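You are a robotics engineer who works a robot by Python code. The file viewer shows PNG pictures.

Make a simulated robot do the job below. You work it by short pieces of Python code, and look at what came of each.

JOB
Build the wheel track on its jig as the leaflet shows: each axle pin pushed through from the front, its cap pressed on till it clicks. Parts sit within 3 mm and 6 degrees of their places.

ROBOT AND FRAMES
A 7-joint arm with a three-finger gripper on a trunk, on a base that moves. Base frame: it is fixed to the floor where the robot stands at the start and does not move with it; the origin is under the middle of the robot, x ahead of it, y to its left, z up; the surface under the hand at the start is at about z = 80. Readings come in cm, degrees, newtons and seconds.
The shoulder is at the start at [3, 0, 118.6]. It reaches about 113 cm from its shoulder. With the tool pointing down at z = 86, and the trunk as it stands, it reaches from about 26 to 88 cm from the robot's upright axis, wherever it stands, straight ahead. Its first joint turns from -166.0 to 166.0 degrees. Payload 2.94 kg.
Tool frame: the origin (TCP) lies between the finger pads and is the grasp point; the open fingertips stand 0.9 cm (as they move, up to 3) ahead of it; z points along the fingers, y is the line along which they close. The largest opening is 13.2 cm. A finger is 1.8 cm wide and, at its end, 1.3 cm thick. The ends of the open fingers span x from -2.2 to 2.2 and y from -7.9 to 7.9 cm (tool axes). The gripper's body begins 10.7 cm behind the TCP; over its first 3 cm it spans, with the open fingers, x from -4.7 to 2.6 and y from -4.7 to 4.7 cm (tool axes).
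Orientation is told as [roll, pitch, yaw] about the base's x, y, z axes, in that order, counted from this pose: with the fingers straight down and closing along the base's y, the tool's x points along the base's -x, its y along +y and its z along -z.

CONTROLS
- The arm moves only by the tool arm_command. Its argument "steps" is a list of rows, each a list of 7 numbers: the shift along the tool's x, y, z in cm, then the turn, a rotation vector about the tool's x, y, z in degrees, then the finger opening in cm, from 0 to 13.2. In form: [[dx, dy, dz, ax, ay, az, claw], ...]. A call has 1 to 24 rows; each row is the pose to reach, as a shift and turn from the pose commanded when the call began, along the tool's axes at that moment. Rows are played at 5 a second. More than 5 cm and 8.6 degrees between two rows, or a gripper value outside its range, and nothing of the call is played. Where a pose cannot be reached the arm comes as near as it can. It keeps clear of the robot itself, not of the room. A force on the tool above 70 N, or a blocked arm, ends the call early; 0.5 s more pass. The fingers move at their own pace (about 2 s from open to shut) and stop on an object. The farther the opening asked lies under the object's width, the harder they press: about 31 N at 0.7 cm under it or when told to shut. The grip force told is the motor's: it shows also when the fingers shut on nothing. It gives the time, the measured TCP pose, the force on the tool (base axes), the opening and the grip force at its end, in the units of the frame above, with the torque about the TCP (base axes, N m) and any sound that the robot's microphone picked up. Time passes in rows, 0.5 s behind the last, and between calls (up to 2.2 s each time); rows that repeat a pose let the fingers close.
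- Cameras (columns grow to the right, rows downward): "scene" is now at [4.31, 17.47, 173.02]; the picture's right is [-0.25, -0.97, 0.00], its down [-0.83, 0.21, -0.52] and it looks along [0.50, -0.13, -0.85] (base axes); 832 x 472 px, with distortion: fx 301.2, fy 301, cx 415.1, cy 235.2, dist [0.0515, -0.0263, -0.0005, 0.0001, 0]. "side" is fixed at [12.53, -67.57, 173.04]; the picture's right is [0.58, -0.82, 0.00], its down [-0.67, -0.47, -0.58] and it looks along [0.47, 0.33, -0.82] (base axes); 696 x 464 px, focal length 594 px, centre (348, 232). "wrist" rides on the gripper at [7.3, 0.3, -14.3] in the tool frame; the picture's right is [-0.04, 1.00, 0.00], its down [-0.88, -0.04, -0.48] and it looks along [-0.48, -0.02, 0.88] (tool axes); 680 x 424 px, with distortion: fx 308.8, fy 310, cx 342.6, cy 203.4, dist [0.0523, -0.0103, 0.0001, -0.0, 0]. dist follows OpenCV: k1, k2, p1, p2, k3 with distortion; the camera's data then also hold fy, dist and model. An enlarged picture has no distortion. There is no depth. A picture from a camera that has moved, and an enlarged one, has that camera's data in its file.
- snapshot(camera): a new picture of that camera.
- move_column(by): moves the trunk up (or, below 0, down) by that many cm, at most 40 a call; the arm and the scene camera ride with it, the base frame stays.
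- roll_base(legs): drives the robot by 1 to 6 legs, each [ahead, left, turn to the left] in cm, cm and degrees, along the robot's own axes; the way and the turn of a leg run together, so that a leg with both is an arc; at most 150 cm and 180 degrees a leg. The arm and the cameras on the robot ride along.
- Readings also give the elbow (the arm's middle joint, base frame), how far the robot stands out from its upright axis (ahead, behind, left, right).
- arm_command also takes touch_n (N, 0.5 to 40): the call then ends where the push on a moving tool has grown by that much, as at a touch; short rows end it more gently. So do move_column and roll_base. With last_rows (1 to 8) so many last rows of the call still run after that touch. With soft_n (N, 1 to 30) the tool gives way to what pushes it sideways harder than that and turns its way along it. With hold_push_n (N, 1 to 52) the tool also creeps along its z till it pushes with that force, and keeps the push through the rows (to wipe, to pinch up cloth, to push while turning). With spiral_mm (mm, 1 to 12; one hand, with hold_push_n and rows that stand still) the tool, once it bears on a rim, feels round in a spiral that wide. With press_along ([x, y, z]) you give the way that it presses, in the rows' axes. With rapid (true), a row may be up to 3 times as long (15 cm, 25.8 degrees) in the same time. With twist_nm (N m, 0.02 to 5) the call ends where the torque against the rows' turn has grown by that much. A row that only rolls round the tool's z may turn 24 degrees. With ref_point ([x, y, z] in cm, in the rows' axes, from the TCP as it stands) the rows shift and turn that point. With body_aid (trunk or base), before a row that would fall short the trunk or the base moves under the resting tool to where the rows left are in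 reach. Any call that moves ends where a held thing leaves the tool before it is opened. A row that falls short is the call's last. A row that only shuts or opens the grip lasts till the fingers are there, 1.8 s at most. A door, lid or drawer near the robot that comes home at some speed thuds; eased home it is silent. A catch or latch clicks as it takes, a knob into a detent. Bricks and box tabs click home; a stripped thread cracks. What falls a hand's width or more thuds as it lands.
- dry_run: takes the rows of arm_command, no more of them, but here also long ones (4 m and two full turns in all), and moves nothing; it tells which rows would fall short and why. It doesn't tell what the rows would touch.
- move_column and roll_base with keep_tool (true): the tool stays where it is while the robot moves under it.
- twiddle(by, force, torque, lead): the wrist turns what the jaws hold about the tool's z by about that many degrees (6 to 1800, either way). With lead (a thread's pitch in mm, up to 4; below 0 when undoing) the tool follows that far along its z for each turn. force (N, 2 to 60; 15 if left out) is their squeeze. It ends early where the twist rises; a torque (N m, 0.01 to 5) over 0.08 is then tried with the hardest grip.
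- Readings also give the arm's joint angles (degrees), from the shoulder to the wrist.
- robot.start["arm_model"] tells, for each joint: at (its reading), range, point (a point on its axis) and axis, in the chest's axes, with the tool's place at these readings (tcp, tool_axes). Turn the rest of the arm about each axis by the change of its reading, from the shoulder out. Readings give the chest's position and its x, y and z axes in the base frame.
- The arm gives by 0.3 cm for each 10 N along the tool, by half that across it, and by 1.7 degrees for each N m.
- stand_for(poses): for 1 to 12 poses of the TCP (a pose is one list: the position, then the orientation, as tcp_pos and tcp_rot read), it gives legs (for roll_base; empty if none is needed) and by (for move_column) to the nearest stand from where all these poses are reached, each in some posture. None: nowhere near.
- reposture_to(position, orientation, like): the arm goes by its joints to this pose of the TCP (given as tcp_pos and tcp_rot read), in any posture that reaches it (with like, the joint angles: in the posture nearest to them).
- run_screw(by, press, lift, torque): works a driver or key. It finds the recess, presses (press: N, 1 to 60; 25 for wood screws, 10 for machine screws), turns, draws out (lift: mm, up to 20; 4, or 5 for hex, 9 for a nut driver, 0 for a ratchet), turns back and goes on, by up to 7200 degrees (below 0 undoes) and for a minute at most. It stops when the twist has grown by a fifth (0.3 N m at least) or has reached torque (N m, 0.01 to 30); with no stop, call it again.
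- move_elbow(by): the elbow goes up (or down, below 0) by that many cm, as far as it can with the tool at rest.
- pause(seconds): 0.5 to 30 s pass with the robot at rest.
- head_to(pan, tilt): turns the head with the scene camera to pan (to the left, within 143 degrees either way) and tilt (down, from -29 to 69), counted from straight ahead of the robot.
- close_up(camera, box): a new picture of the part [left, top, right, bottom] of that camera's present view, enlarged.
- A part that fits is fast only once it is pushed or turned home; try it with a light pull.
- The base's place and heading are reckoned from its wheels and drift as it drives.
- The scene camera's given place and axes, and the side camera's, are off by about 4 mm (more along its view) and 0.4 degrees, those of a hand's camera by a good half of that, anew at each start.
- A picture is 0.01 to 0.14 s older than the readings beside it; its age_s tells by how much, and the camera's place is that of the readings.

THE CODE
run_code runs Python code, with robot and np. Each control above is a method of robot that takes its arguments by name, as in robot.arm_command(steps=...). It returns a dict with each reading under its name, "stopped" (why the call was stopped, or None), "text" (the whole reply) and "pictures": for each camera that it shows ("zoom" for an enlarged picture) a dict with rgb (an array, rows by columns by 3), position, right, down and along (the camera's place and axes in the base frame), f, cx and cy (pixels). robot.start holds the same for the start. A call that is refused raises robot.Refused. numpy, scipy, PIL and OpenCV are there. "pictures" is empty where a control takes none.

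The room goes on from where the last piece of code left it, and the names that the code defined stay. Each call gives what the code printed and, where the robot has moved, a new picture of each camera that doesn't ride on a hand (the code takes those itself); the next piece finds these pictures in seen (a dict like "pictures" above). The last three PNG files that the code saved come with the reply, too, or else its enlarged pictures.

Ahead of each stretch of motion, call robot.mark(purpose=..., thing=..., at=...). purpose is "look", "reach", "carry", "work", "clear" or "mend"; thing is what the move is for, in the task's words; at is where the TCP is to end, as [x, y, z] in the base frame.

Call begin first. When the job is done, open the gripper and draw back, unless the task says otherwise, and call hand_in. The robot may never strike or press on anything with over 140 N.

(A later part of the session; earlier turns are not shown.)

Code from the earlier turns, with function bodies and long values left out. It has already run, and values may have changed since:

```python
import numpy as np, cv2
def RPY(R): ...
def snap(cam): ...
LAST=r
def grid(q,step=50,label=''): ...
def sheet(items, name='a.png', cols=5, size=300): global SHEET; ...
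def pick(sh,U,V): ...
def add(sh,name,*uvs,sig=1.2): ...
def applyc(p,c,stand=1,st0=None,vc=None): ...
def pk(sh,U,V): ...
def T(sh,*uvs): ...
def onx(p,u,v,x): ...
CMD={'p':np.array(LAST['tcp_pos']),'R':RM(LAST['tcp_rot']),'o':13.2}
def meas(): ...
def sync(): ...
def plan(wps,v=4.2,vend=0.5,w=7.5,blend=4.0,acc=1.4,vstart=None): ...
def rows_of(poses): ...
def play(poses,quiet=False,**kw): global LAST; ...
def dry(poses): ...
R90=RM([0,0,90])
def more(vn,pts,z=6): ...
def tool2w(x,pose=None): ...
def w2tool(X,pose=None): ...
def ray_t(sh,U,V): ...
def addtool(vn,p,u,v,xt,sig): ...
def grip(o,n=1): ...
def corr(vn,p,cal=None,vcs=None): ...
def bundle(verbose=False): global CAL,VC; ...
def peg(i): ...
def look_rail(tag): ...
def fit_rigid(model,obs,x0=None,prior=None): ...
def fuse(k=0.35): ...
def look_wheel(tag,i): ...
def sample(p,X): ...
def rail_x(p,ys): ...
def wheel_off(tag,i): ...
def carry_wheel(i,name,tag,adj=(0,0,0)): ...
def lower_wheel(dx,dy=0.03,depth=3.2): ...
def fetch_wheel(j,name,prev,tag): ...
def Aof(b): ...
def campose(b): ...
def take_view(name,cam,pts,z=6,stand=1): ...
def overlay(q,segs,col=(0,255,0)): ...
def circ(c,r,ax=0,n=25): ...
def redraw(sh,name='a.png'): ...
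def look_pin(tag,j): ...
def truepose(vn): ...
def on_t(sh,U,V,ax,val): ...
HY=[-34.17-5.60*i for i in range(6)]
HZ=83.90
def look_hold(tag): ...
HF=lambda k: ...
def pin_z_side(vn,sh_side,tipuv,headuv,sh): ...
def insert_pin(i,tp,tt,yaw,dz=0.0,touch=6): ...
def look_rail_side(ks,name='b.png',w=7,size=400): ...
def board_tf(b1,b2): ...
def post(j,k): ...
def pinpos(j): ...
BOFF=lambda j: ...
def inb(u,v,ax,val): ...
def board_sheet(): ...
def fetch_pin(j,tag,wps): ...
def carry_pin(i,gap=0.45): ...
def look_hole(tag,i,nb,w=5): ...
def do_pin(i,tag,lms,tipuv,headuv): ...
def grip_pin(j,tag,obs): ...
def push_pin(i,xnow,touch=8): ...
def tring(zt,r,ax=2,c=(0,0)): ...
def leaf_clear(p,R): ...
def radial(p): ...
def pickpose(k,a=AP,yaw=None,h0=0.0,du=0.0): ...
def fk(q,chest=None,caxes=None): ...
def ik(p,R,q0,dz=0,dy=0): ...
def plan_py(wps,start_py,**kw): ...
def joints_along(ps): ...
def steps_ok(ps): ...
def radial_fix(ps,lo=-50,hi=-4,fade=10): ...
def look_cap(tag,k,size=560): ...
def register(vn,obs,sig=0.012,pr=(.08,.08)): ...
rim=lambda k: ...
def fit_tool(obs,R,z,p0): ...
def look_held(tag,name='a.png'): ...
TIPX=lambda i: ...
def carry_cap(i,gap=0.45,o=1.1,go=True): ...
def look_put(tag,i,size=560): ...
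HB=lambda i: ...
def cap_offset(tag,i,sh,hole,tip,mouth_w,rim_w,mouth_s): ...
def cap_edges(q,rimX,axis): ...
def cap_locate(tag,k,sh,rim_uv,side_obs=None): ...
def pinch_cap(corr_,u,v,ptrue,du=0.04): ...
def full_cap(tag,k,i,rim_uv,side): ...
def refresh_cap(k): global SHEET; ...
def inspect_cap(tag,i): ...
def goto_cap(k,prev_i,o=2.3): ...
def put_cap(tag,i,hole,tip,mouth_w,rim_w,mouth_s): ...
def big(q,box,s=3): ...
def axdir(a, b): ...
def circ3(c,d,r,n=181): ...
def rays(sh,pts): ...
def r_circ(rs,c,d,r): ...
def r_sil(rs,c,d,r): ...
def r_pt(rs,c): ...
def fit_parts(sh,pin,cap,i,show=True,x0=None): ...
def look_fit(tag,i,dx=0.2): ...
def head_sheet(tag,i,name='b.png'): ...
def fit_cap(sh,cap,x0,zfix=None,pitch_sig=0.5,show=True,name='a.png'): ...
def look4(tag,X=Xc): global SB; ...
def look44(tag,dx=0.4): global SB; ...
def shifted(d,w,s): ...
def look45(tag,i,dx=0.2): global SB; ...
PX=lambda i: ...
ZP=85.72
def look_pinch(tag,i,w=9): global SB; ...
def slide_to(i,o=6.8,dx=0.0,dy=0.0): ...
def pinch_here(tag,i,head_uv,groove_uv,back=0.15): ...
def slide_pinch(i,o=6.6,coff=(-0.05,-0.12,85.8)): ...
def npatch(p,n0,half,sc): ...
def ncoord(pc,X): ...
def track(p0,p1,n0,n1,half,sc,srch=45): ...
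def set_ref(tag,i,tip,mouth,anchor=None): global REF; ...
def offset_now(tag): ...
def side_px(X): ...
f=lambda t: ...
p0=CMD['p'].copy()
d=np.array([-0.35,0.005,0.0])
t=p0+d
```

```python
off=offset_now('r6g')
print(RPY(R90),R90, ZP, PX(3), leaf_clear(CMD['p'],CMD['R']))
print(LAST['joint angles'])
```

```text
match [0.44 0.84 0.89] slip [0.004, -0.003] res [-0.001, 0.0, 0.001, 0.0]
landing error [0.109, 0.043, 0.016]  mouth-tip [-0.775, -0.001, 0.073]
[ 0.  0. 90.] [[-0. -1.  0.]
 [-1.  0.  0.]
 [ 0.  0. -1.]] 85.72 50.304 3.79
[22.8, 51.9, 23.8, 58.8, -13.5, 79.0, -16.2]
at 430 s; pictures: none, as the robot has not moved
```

```python
p0=CMD['p'].copy(); t=p0+np.array([-0.07,0.0,-0.03]); Rl=CMD['R'].copy()
robot.mark(purpose='work',thing='cap',at=list(t))
r=play([(t,Rl,1.1)])
robot.mark(purpose='clear',thing='cap',at=list(t+[0.7,0,0.5]))
r=play([(t,Rl,2.6),(t+[0.25,0,0.12],Rl,2.6),(t+[0.7,0,0.5],Rl,2.7)])
SH=look45('r6h',3,-0.2)
```

```text
t 430.5 pos [54.85, -50.87, 85.75] rot [-0.1, 35.9, 0.1] F [-0.6, 0.3, 1.0] T [0.01, 0.03, -0.01] op 1.45 gf 11.7 | None ["joints allow a turn about the tool's z of: [190.0, -150.0]"]
   n 1 err [-0.05  0.04 -0.08] [-0.08 -0.1  -0.29] J [22.8, 51.9, 23.9, 58.9, -13.5, 78.9, -16.2]
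t 432.6 pos [55.68, -50.95, 86.26] rot [0.1, 36.1, 0.1] F [-0.1, 0.2, -0.2] T [0.02, 0.0, 0.0] op 2.68 gf 0.0 | None ["joints allow a turn about the tool's z of: [190.0, -150.0]"]
   n 3 err [ 0.08 -0.04 -0.07] [ 0.08  0.1  -0.41] J [22.6, 52.7, 23.0, 57.7, -13.3, 80.4, -16.5]
cam pose [ 55.86 -50.87  86.3 ] [ 0.   36.06  0.17]
at 433 s; pictures: scene, side, b.png, a.png
```

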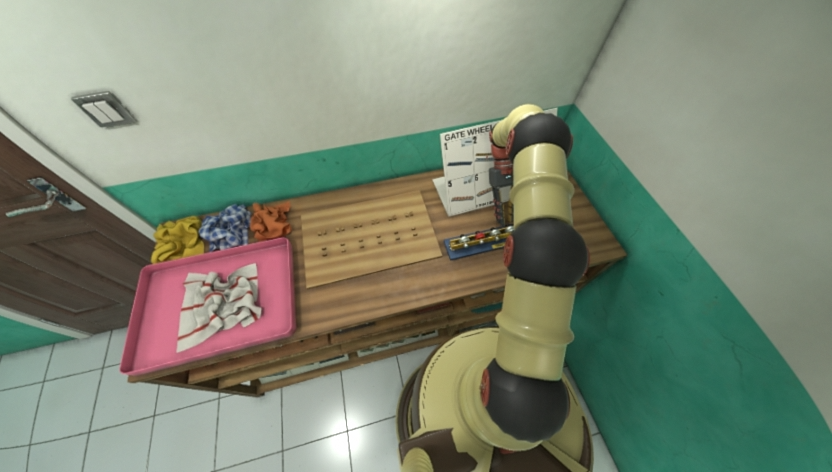

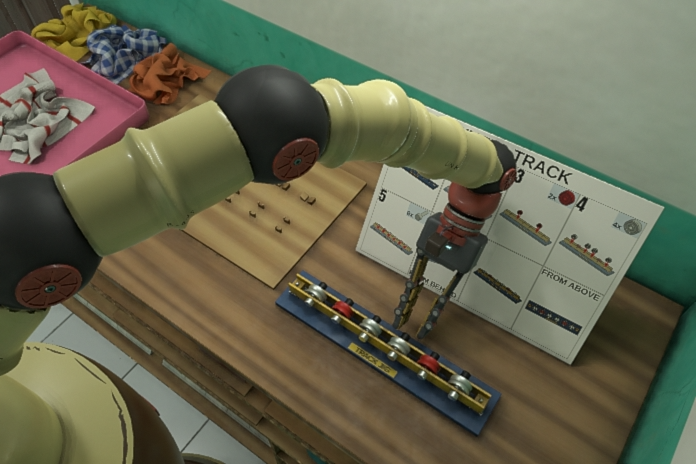

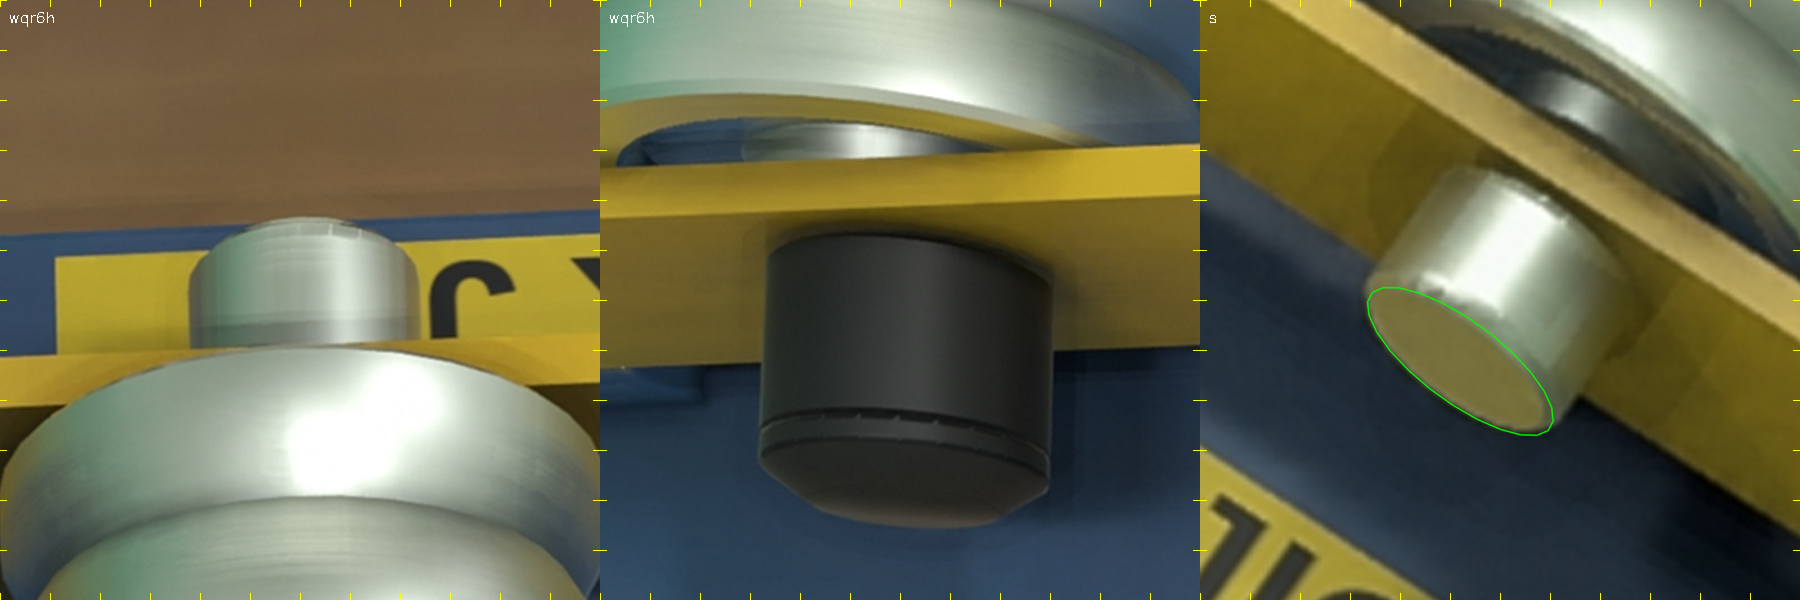

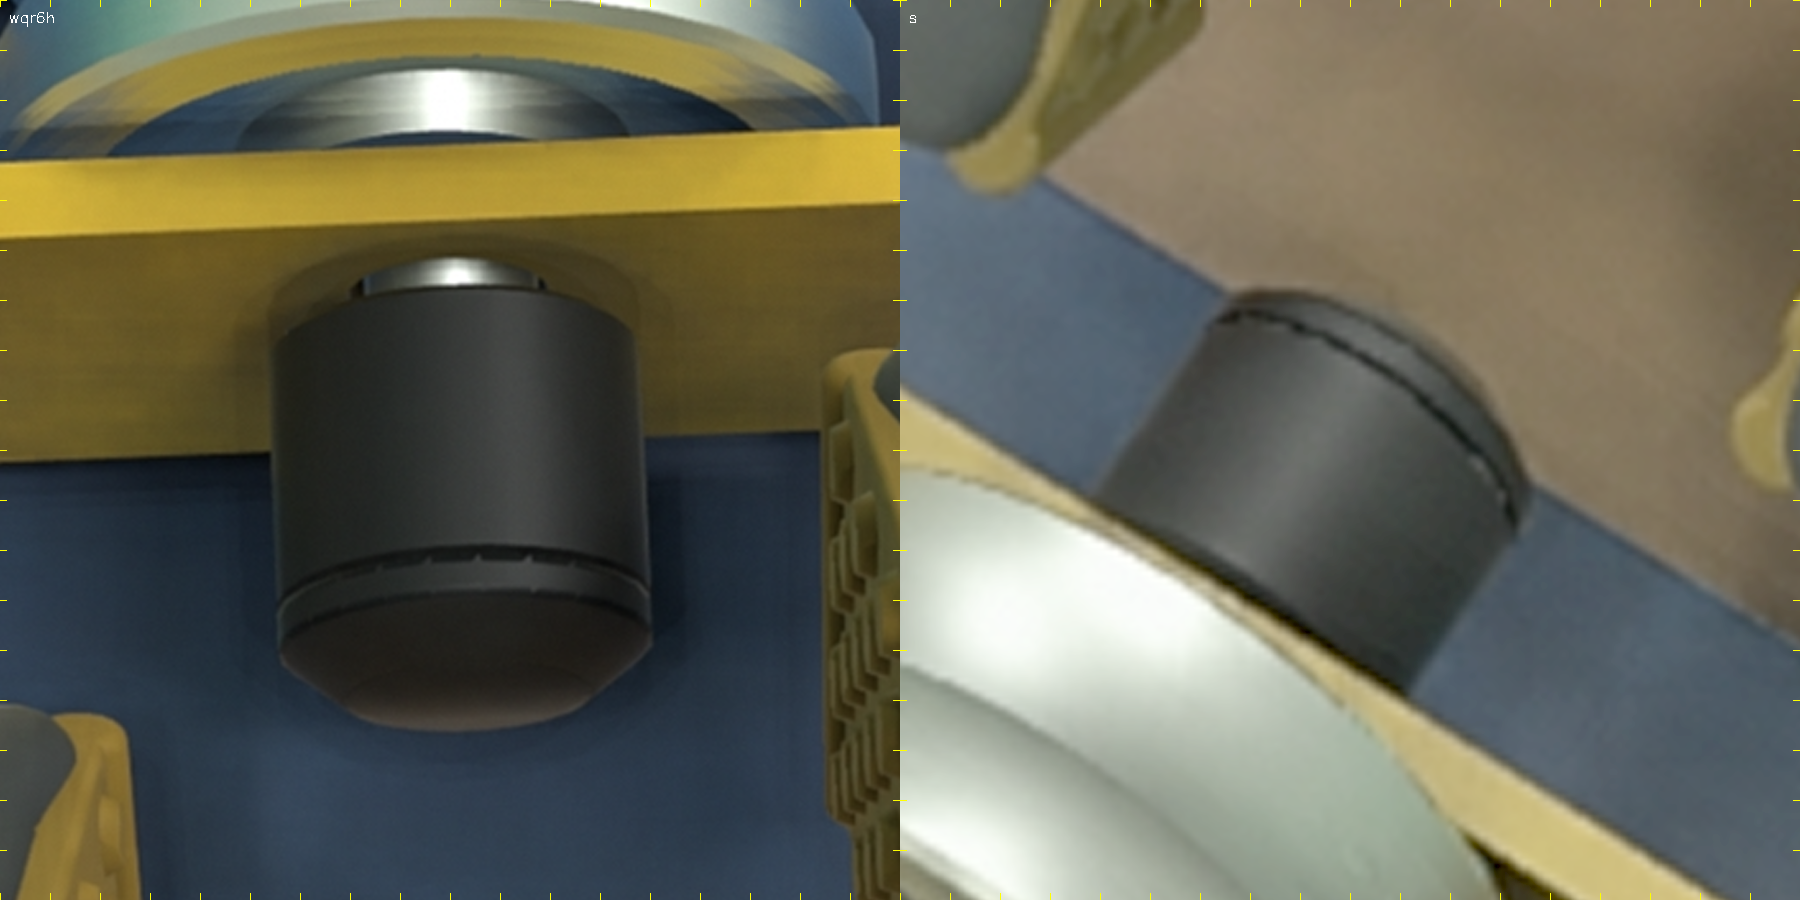

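```python
from scipy.spatial.transform import Rotation as Rot, Slerp
p0=CMD['p'].copy(); Rl=CMD['R'].copy()
sl=Slerp([0,1],Rot.from_matrix(np.array([Rl,R90])))
tgt=np.array([PX(3)+0.02,HY[3]-0.03,ZP])
wps=[(p0+[0.2,0,2.6],sl(0.08).as_matrix(),3.2),(np.array([53.2,HY[3],90.6]),sl(0.55).as_matrix(),5.2),(tgt+[0,0,4.0],R90,6.7),(tgt,R90,6.7)]
ps=plan(wps,v=3.0,w=7.8,vend=0.6,acc=1.0,vstart=1.0,blend=1.5)
def fclear(p,R,o):
    m=9
    pts=[]
    for z in (2.95,1.5,0):
        for xs,ys in (((-2.2,0,2.2),(o/2,o/2+1.3)),((-.9,.9),(-o/2,-o/2-1.3))):
            for x in xs:
                for y in ys: pts.append(p+R@[x,y,z])
    pts=np.array(pts)
    def boxd(P,x0,x1,z1): return np.hypot(np.maximum(np.maximum(x0-P[:,0],P[:,0]-x1),0),np.maximum(P[:,2]-z1,0)).min()
    return round(min(boxd(pts,48.8,51.35,85.7),boxd(pts,47.8,52.95,84.6)),2), round(pts[:,2].min(),2)
for p,R,o in ps: print(p,RPY(R).round(0),round(o,1),fclear(p,R,o),leaf_clear(p,R))
print(len(ps),steps_ok(ps)); dry(ps)
```

```text
[ 55.67 -50.91  87.18] [ 1. 35.  3.] 2.9 (np.float64(0.75), np.float64(83.52)) 4.19
[ 55.72 -50.91  88.61] [ 2. 34.  9.] 3.2 (np.float64(1.83), np.float64(84.99)) 5.59
[ 55.38 -50.92  89.2 ] [ 4. 31. 16.] 3.5 (np.float64(2.13), np.float64(85.66)) 6.53
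[ 54.95 -50.93  89.48] [ 6. 28. 24.] 3.9 (np.float64(1.82), np.float64(86.03)) 7.23
[ 54.51 -50.94  89.76] [ 7. 25. 31.] 4.2 (np.float64(1.81), np.float64(86.35)) 7.99
[ 54.08 -50.95  90.03] [ 8. 22. 38.] 4.5 (np.float64(1.71), np.float64(86.55)) 8.88
[ 53.65 -50.96  90.31] [ 8. 19. 45.] 4.9 (np.float64(1.64), np.float64(86.77)) 9.89
[ 53.21 -50.97  90.54] [ 8. 16. 52.] 5.2 (np.float64(1.8), np.float64(86.98)) 10.98
[ 52.72 -50.98  90.45] [ 7. 13. 58.] 5.5 (np.float64(1.74), np.float64(86.91)) 12.06
[ 52.22 -50.98  90.3 ] [ 6. 10. 65.] 5.7 (np.float64(1.64), np.float64(86.81)) 13.21
[ 51.72 -50.99  90.15] [ 5.  7. 71.] 6.0 (np.float64(1.52), np.float64(86.75)) 14.42
[ 51.22 -50.99  89.99] [ 4.  4. 78.] 6.2 (np.float64(1.43), np.float64(86.72)) 15.7
[ 50.72 -51.    89.84] [ 2.  2. 85.] 6.5 (np.float64(1.71), np.float64(86.73)) 17.03
[ 50.37 -51.    89.2 ] [ 0.  0. 89.] 6.7 (np.float64(1.81), np.float64(86.23)) 17.72
[ 50.32 -51.    87.53] [ 0.  0. 90.] 6.7 (np.float64(0.72), np.float64(84.58)) 17.0
[ 50.32 -51.    86.29] [ 0.  0. 90.] 6.7 (np.float64(0.72), np.float64(83.34)) 16.37
[ 50.32 -51.    85.72] [ 0.  0. 90.] 6.7 (np.float64(0.72), np.float64(82.77)) 16.08
17 (np.float64(1.67), np.float64(7.43))
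17 every row is in reach
at 433 s; pictures: scene, side
```

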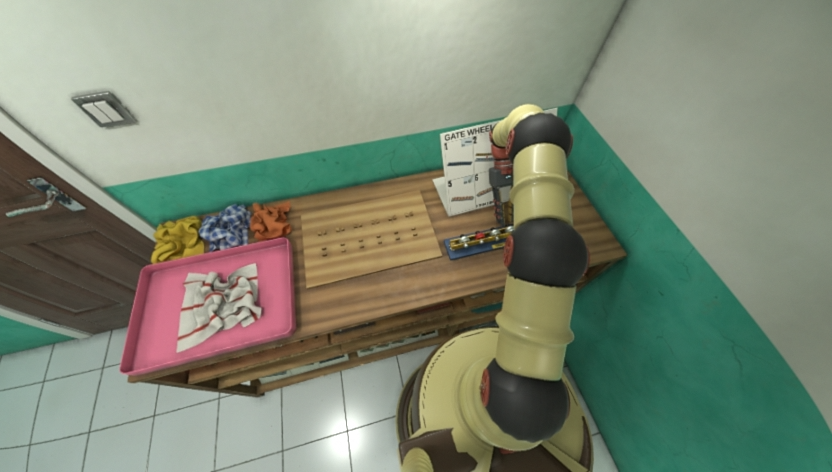

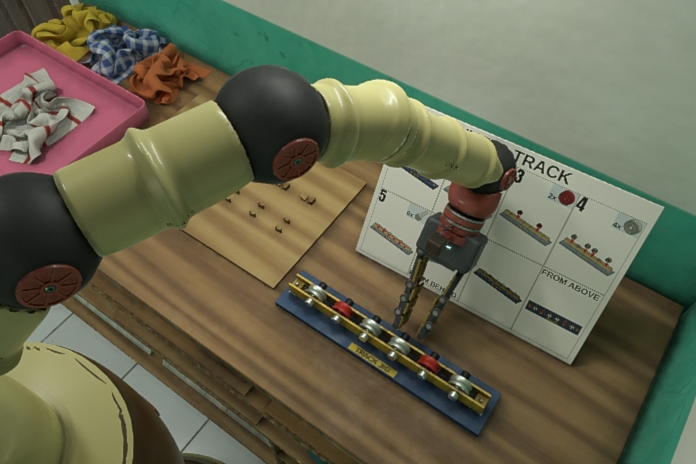

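```python
robot.mark(purpose='reach',thing='cap',at=list(tgt))
ps2=ps[:-3]+[(tgt+[0,0,z],R90,6.7) for z in (2.3,1.2,0.45,0.0)]
print(steps_ok(ps2))
r=play(ps2)
SH=look_pinch('p4',3)
```

```text
(np.float64(1.43), np.float64(7.43))
t 437.2 pos [50.4, -51.03, 85.72] rot [0.1, -0.1, 89.9] F [-0.4, 0.1, -0.4] T [0.02, 0.02, -0.01] op 6.64 gf 0.0 | None ["joints allow a turn about the tool's z of: [290.0, -50.0]"]
   n 18 err [ 0.08 -0.03  0.  ] [ 0.1  0.1 -0.1] J [31.2, 24.1, 36.4, 89.7, 0.2, 29.7, -121.2]
cam pose [ 50.44 -51.11  85.79] [-0.02 -0.05 89.86]
at 437 s; pictures: scene, side, b.png, a.png
```

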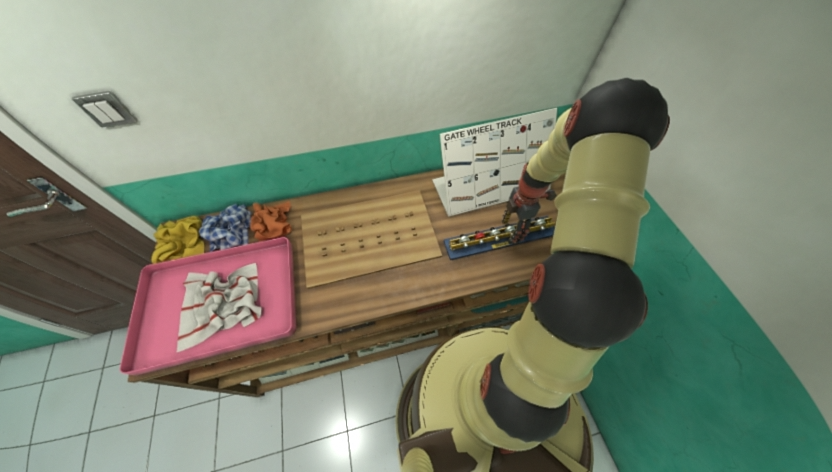

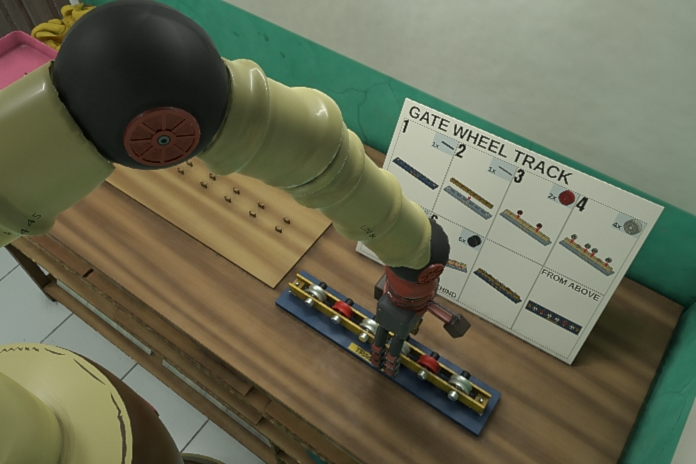

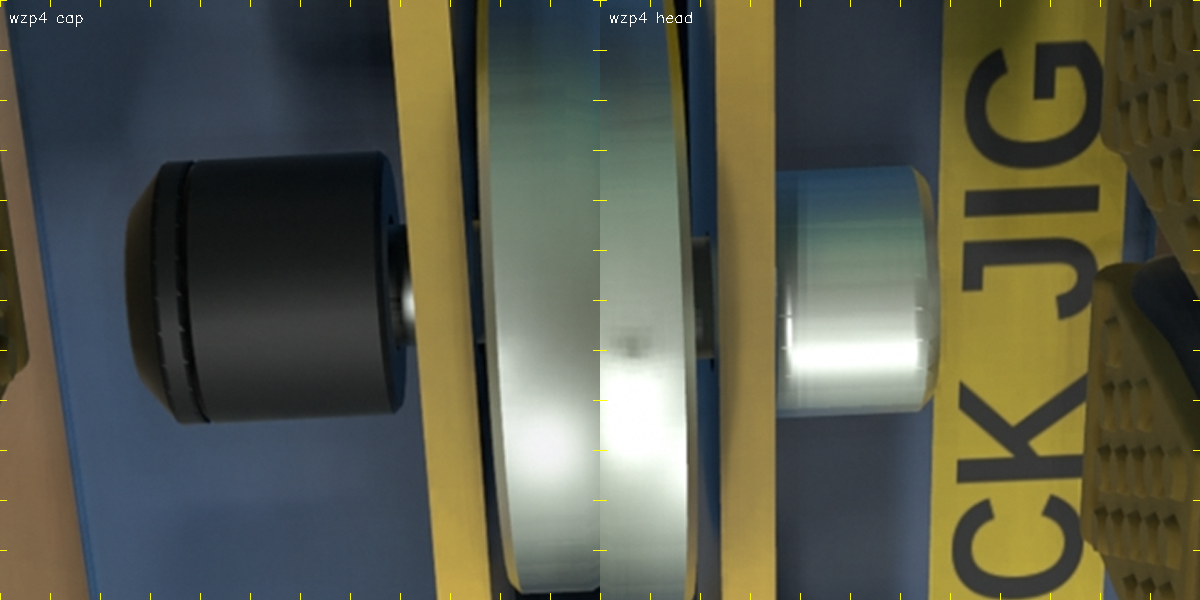

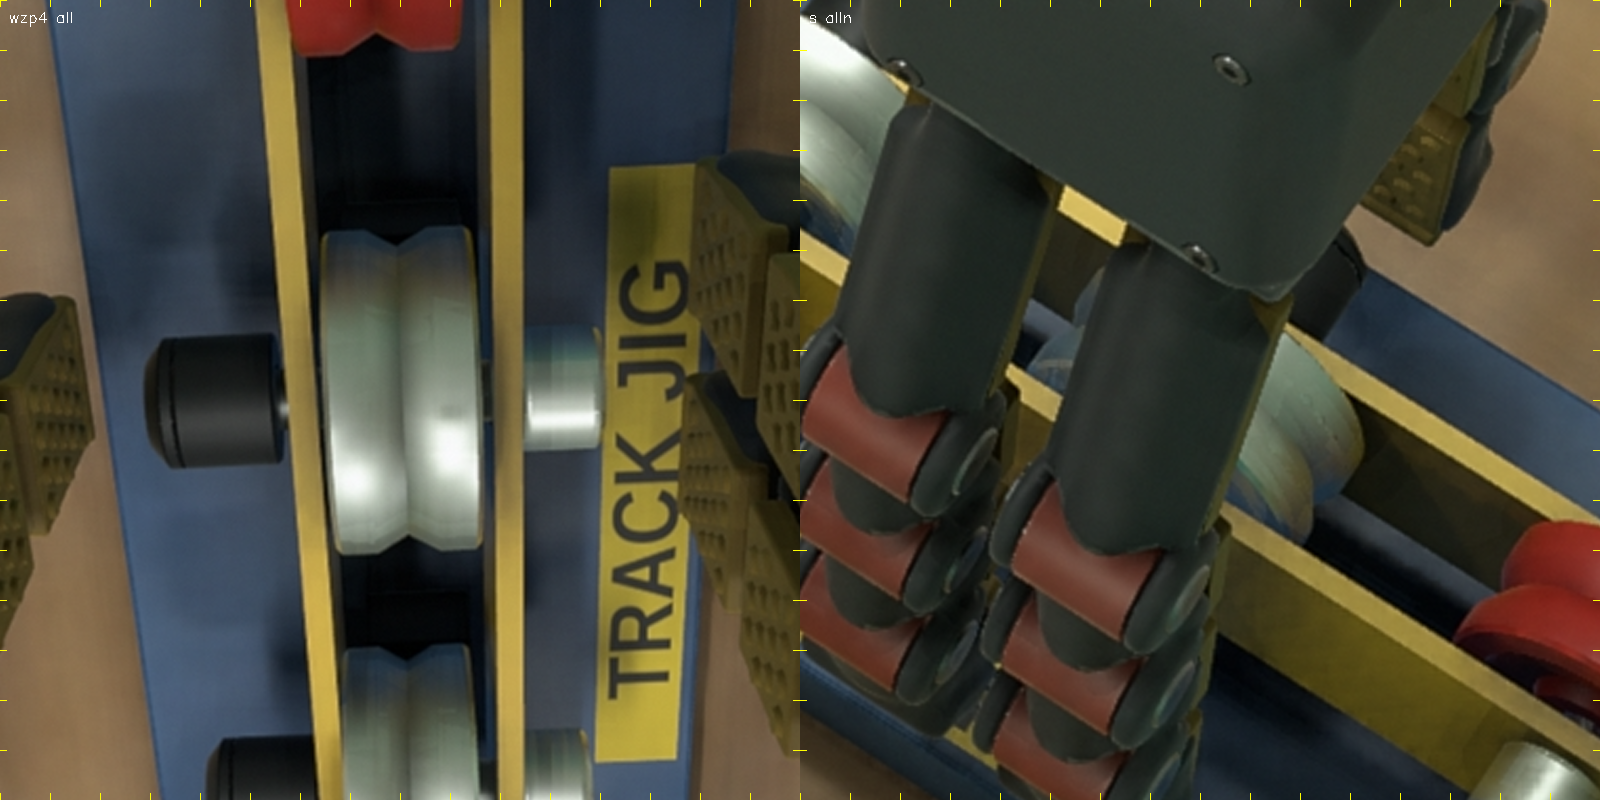

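```python
r=pinch_here('p4',3,(915,289),(203,291),back=0.04)
print(r['text'])
SH=look_pinch('p4b',3)
```

```text
reg [-0.18  0.02  0.06  0.    0.    0.  ] res [0.02 0.01]
true [ 50.26 -51.08  85.85] shift [ 0.08  0.13 -0.17]
t 442.4 pos [50.54, -50.96, 85.59] rot [0.2, -0.2, 89.9] F [-0.6, 0.8, 1.3] T [0.03, -0.03, 0.0] op 4.84 gf 27.2 | None ["joints allow a turn about the tool's z of: [290.0, -50.0]", 'heard: snap']
   n 2 err [ 0.13 -0.09  0.04] [ 0.2  0.2 -0.1] J [31.1, 24.3, 36.5, 89.6, 0.2, 29.6, -121.1]
clock: 442.4
tcp_pos: [50.54, -50.96, 85.59]
tcp_rot: [0.2, -0.2, 89.9]
ft_force: [-0.6, 0.8, 1.3]
wrist_torque: [0.03, -0.03, 0.0]
opening: 4.84
gripper_force: 27.2
joint angles: [31.1, 24.3, 36.5, 89.6, 0.2, 29.6, -121.1]
elbow: [29.29, -38.4, 146.62]
joints allow a turn about the tool's z of: [290.0, -50.0]
trunk travel left (down, up): [-25.2, 28.8]
robot x, y, heading: [-0.02, -22.83, -0.1]
stands out: [57.0, 27.0, 27.2, 38.0]
chest position: [0.5, -22.8, 118.65]
chest axes: [[1.0, 0.0014, -0.0044], [-0.0014, 1.0, 0.0014], [0.0044, -0.0014, 1.0]]
head pan, tilt: [-14.3, 58.5]
heard: snap
cam pose [ 50.37 -50.94  85.49] [ 0.15 -0.17 89.93]
at 443 s; pictures: scene, side, b.png, a.png
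```

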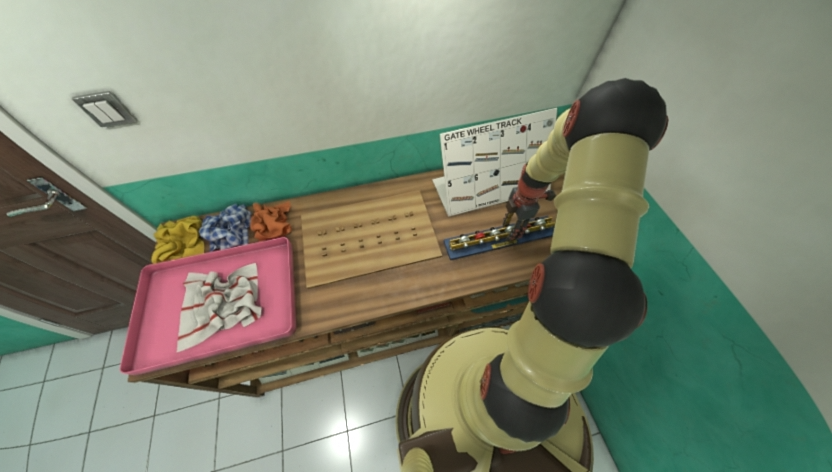

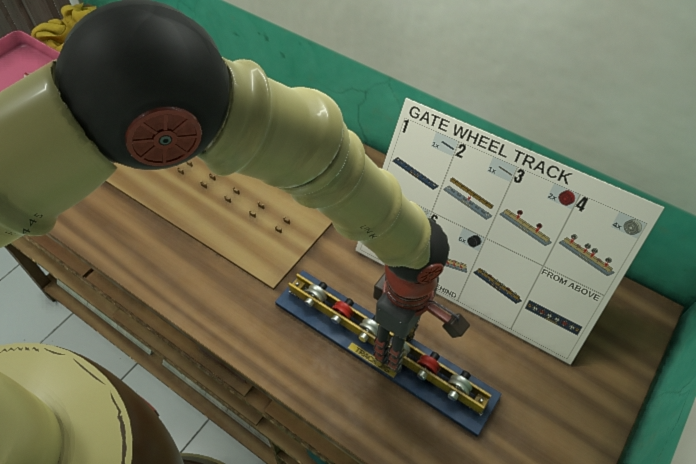

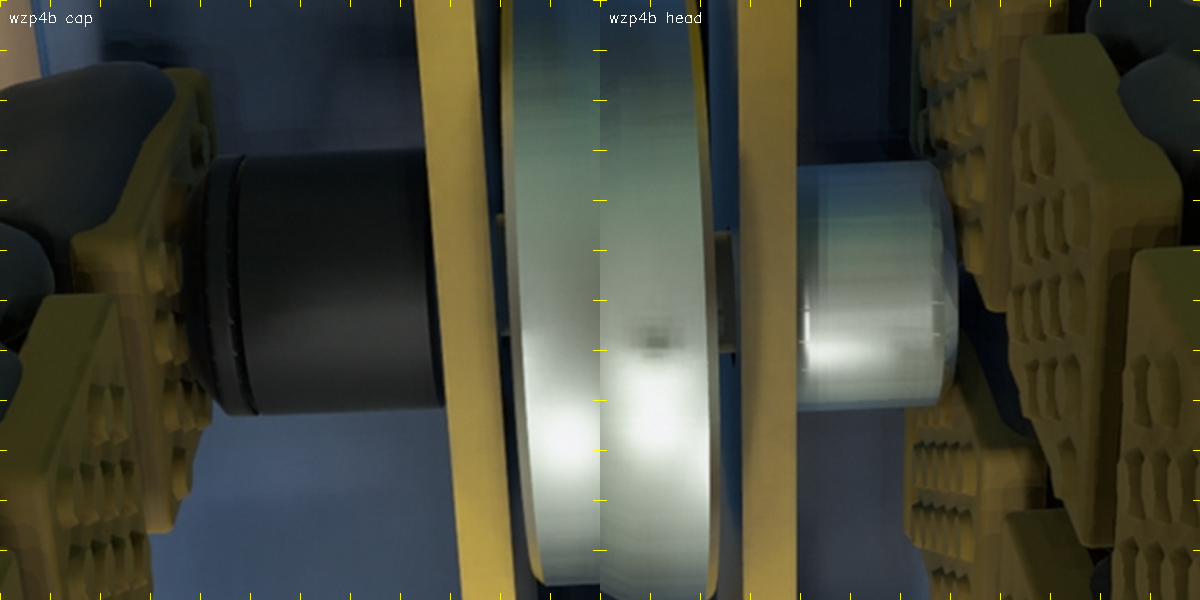

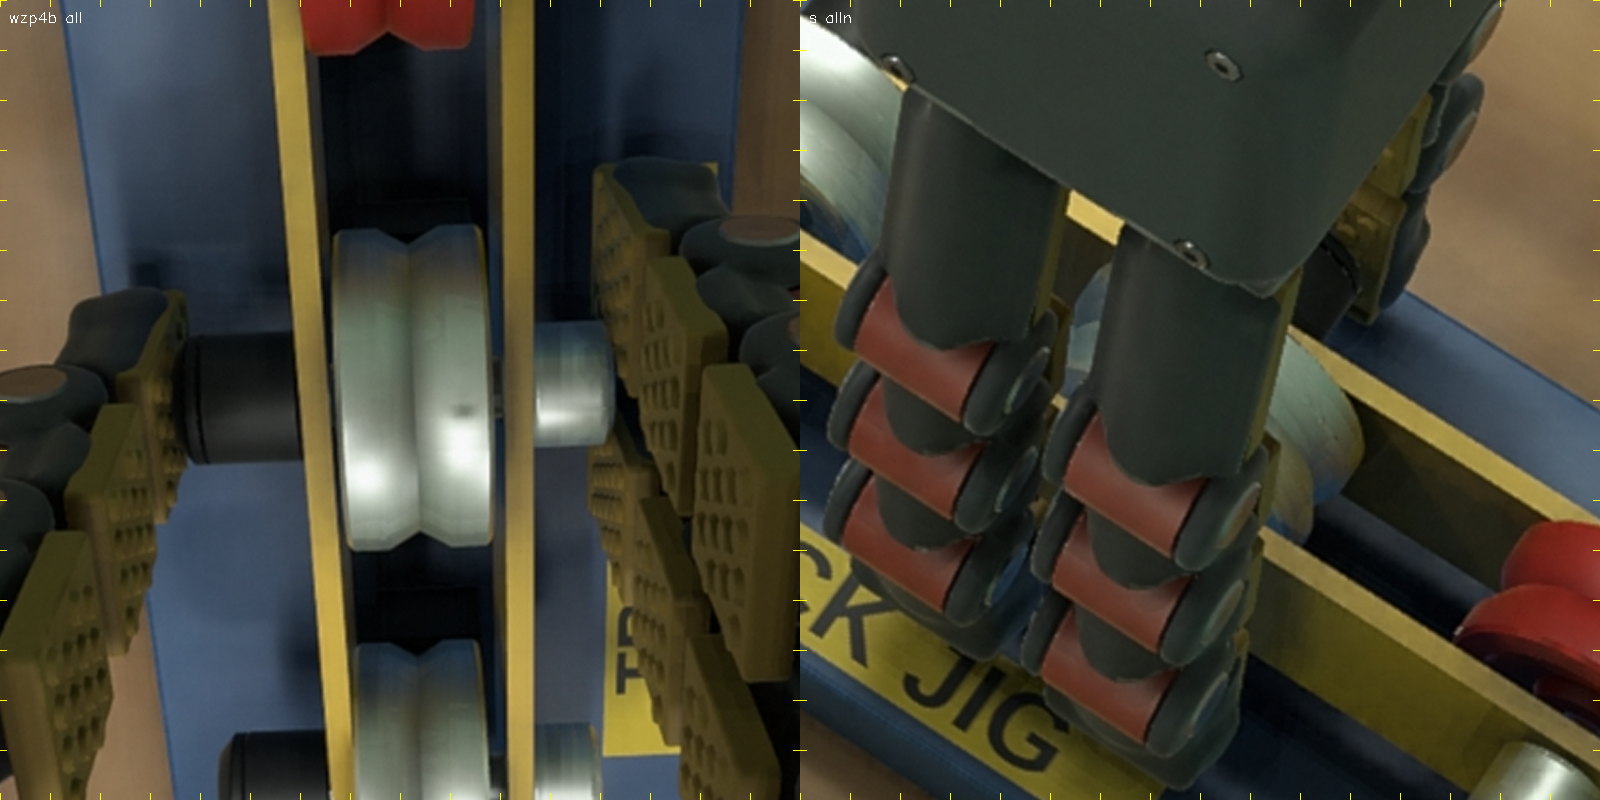

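```python
p0=CMD['p'].copy(); t=p0+np.array([-0.07,-11.2,0.03]); print(p0,t)
robot.mark(purpose='clear',thing='cap',at=list(p0)); play([(p0,R90,6.8)],quiet=True)
ps=plan([(t,R90,6.8)],v=3.0,vend=0.6,acc=1.0,vstart=0.9)
res=robot.dry_run(steps=rows_of(ps))['text']; print(res); assert 'every row is in reach' in res
robot.mark(purpose='reach',thing='cap',at=[PX(5),HY[5],ZP])
r=play(ps)
SH=look_pinch('p6',5)
```

```text
[ 50.41 -50.87  85.55] [ 50.34 -62.07  85.58]
every row is in reach
t 445.7 pos [50.28, -62.1, 85.7] rot [-0.2, 0.2, 89.9] F [-0.5, -0.2, 0.1] T [-0.01, 0.03, 0.01] op 6.84 gf 0.0 | None ["joints allow a turn about the tool's z of: [300.0, -40.0]"]
   n 7 err [-0.06 -0.03  0.12] [-0.2 -0.2 -0.1] J [40.0, 31.4, 32.6, 80.4, 0.0, 35.2, -129.8]
cam pose [ 50.35 -61.96  85.67] [-0.1   0.13 89.9 ]
at 446 s; pictures: scene, side, b.png, a.png
```

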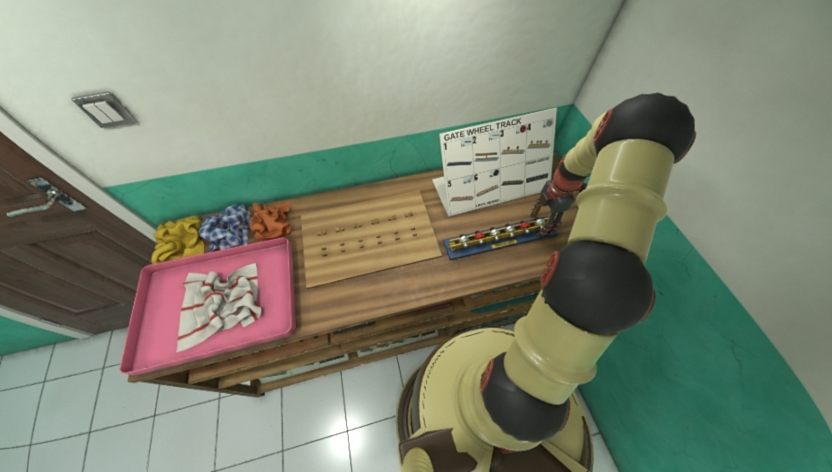

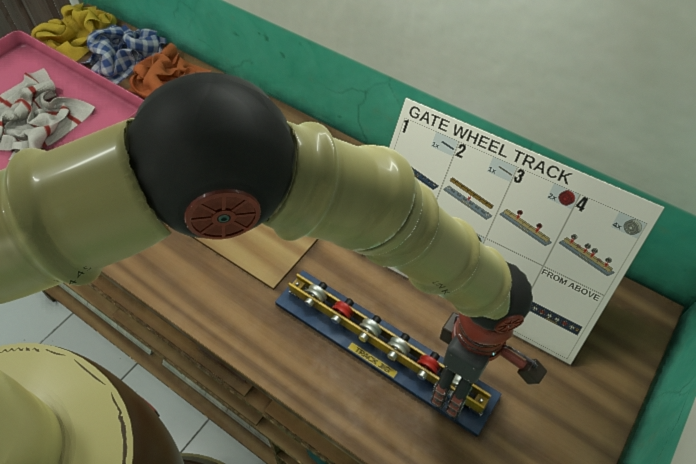

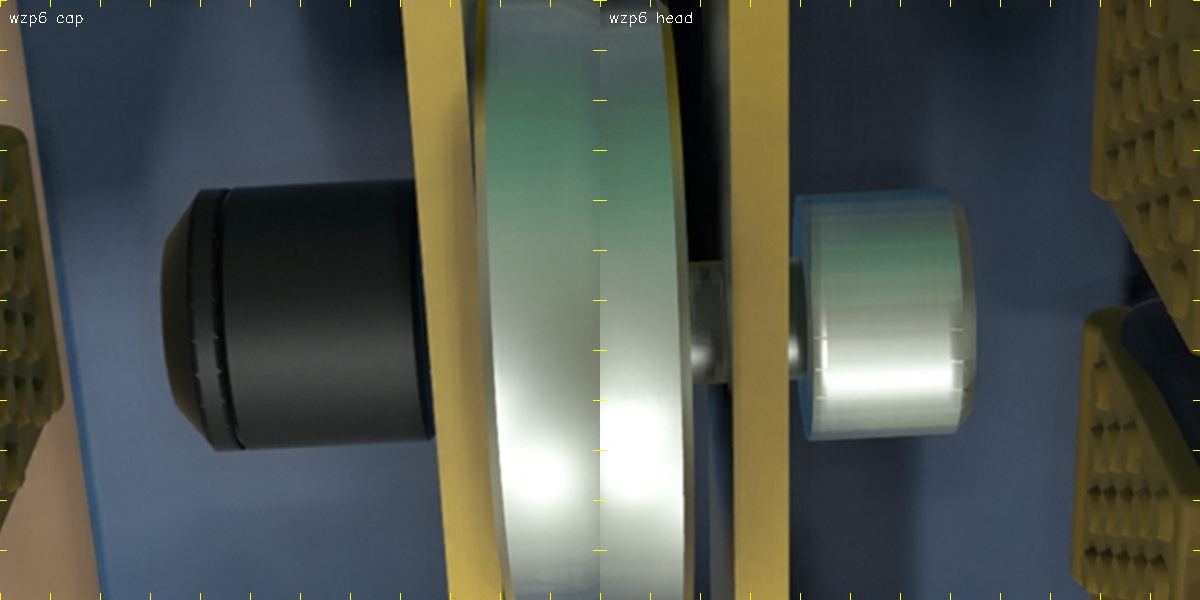

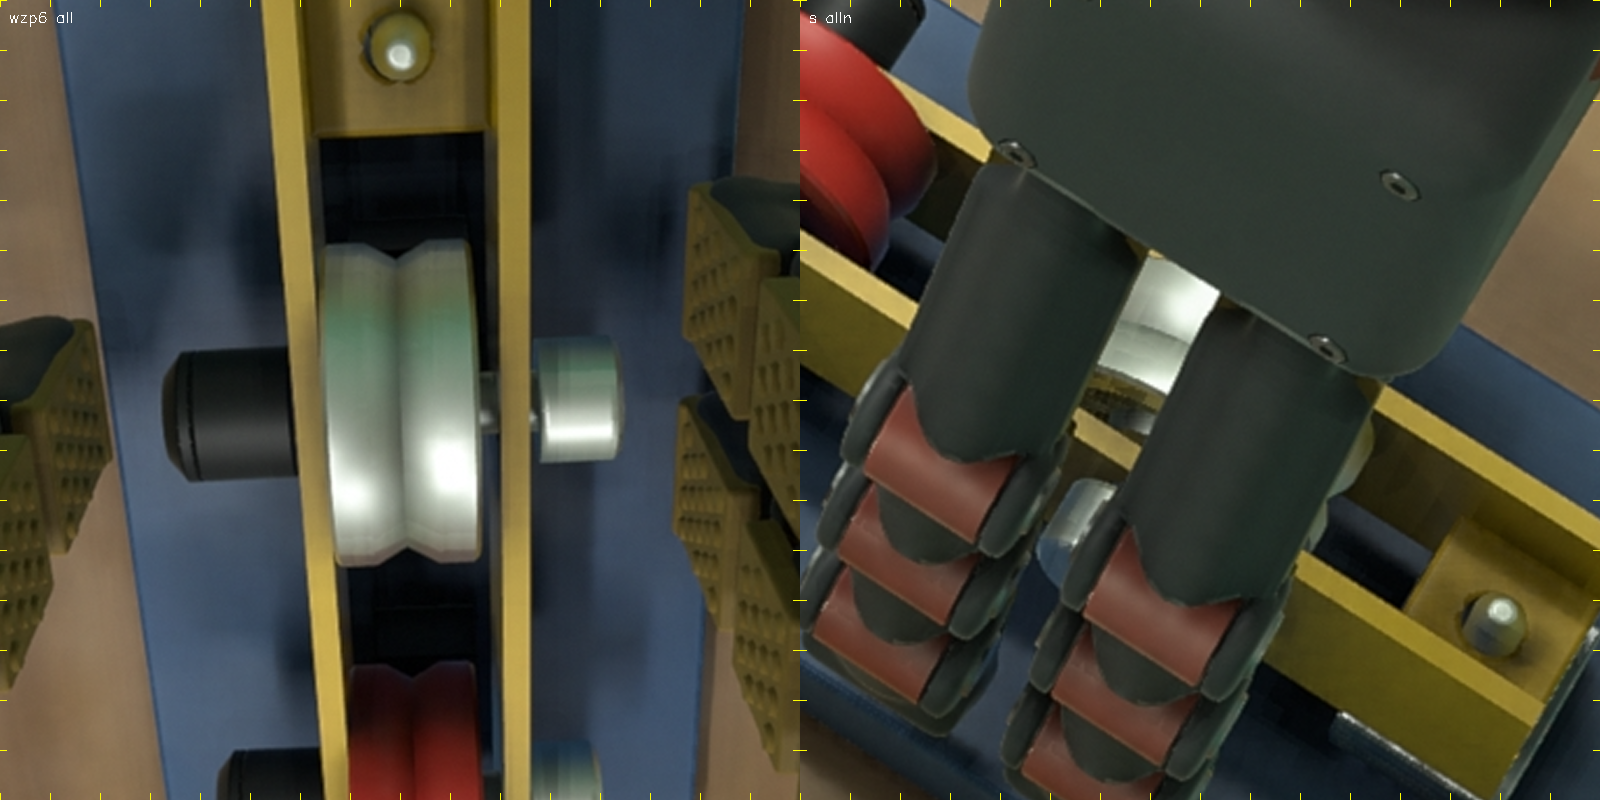

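```python
r=pinch_here('p6',5,(953,311),(238,319),back=0.17)
SH=look_pinch('p6b',5)
```

```text
reg [-0.11 -0.1  -0.03 -0.    0.   -0.  ] res [0.01 0.01]
true [ 50.25 -62.06  85.64] shift [ 0.07 -0.09  0.04]
t 451.0 pos [50.45, -62.26, 85.65] rot [-0.1, 0.2, 89.9] F [-1.3, 1.3, 1.0] T [0.05, 0.03, -0.03] op 4.84 gf 24.8 | None ["joints allow a turn about the tool's z of: [300.0, -40.0]", 'heard: snap']
   n 2 err [ 0.04 -0.11  0.03] [-0.2 -0.1 -0.1] J [40.0, 31.7, 32.5, 80.0, 0.0, 35.5, -129.8]
cam pose [ 50.38 -62.22  85.78] [-0.12  0.19 89.9 ]
at 451 s; pictures: scene, side, b.png, a.png
```

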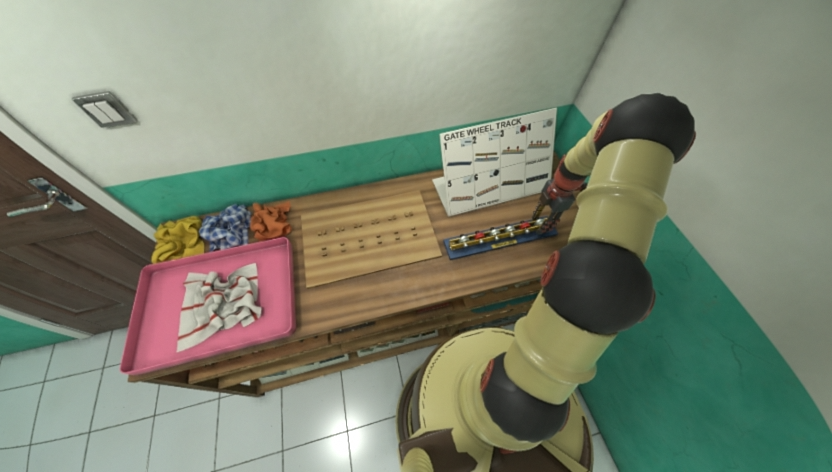

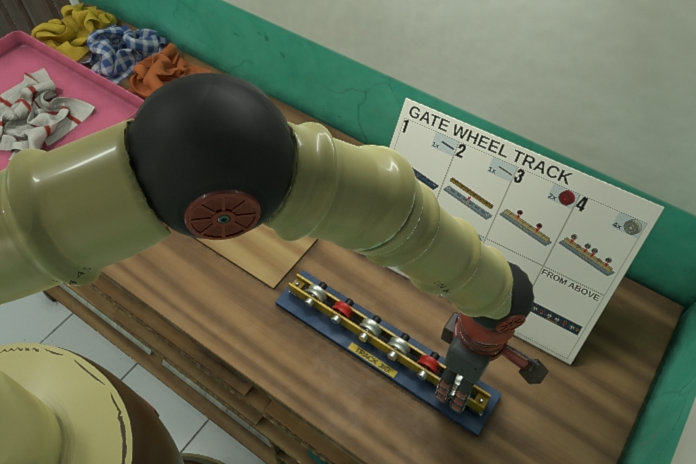

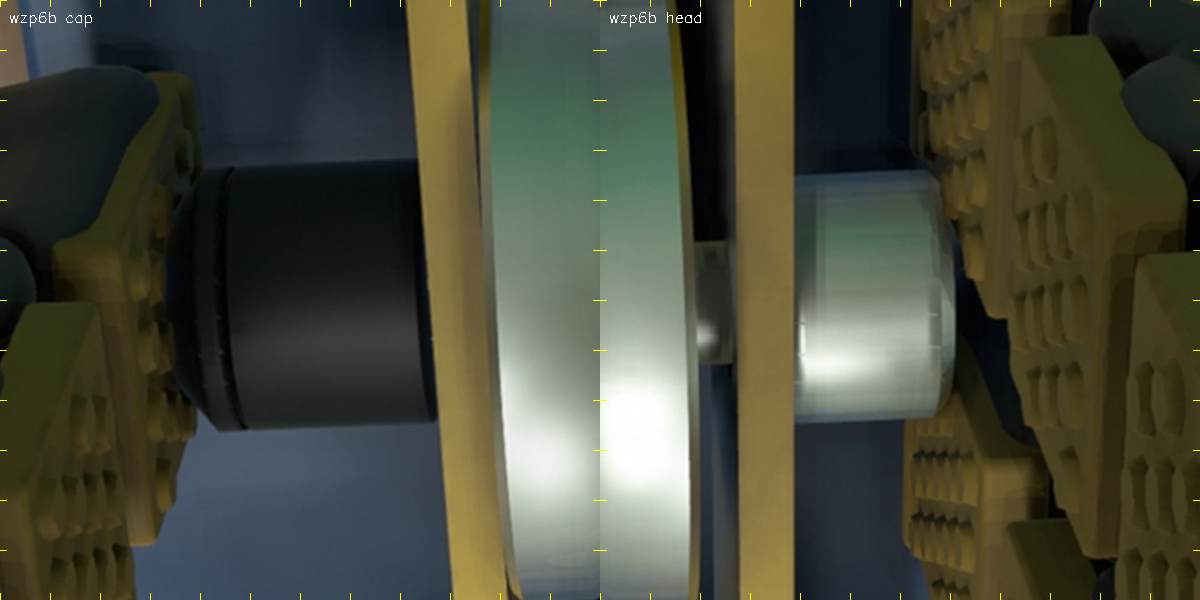

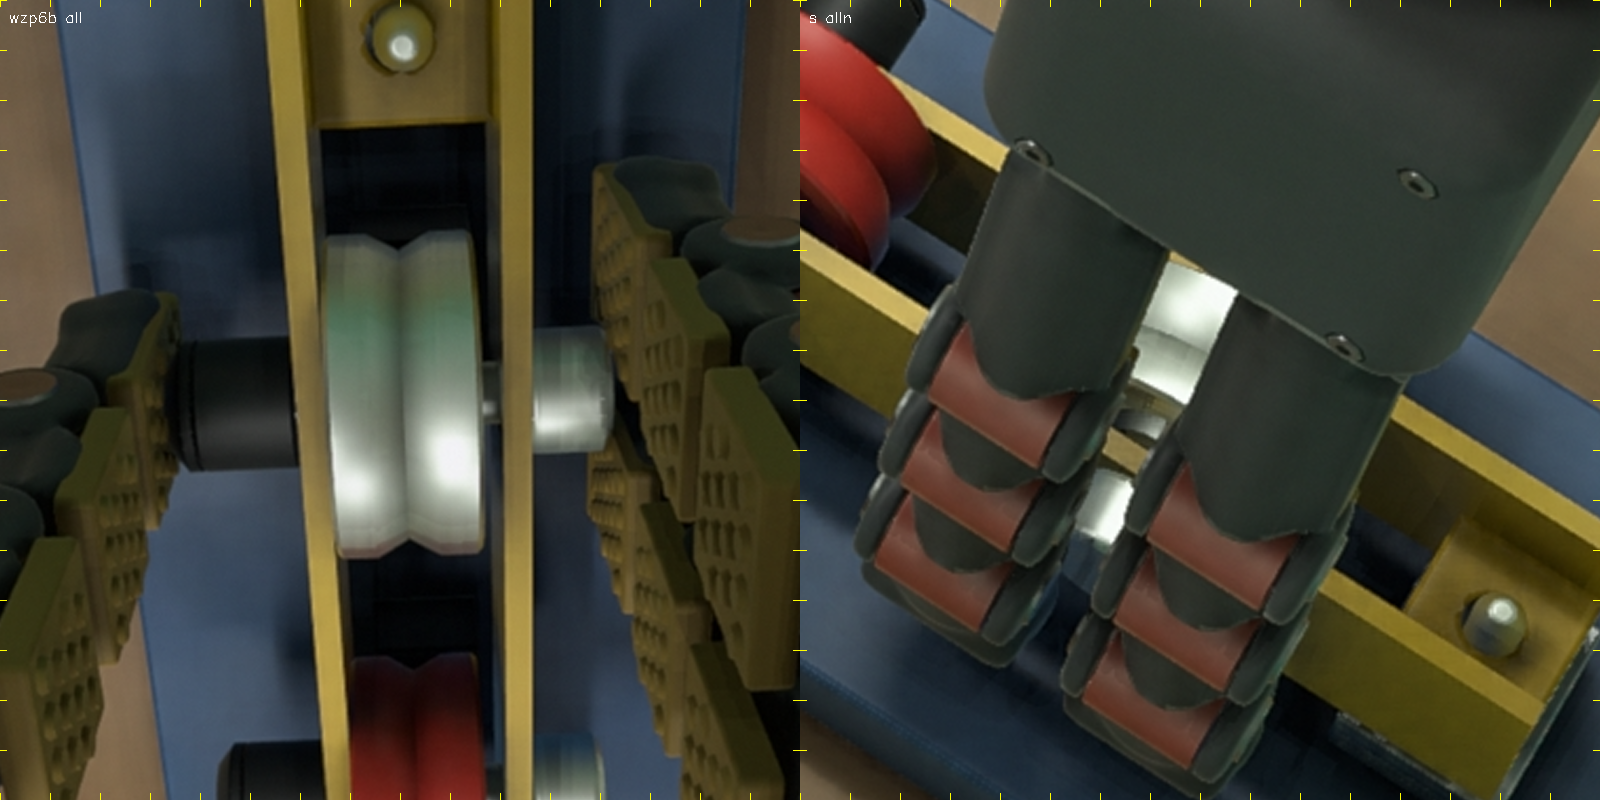

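```python
p0=CMD['p'].copy(); t=np.array([49.0,-61.0,102.0])
robot.mark(purpose='clear',thing='wheel track',at=list(t))
play([(p0,R90,6.8)],quiet=True)
ps=plan([(p0+[0,0,6.0],R90,7.6),(t,R90,9.5)],v=3.6,vend=0.7,acc=1.0,vstart=0.8,blend=2.0)
res=robot.dry_run(steps=rows_of(ps))['text']; print(res); assert 'every row is in reach' in res
r=play(ps)
pts={'h%d'%i:np.array([PX(i),HY[i],HZ]) for i in range(6)}
V=take_view('wfin','wrist',pts,z=6)
sh=sheet([('wfin','h%d'%i,pts['h%d'%i],7.0) for i in range(6)],'a.png',cols=3,size=600)
more('s',pts)
sb=sheet([('s','h%d'%i,pts['h%d'%i],8.0) for i in range(6)],'b.png',cols=3,size=600)
from PIL import Image
Image.fromarray(robot.snapshot(camera='wrist')['pictures']['wrist']['rgb']).resize((1360,848)).save('c.png')
```

```text
every row is in reach
t 454.7 pos [49.0, -60.99, 102.02] rot [0.2, 0.3, 89.9] F [-0.9, -0.2, 0.5] T [-0.03, 0.03, 0.02] op 9.44 gf 0.1 | None ["joints allow a turn about the tool's z of: [300.0, -40.0]"]
   n 9 err [0.   0.01 0.02] [-0.3  0.2 -0.1] J [40.0, 17.5, 27.4, 86.2, -0.3, 48.7, -129.5]
at 455 s; pictures: scene, side, a.png, b.png, c.png
```

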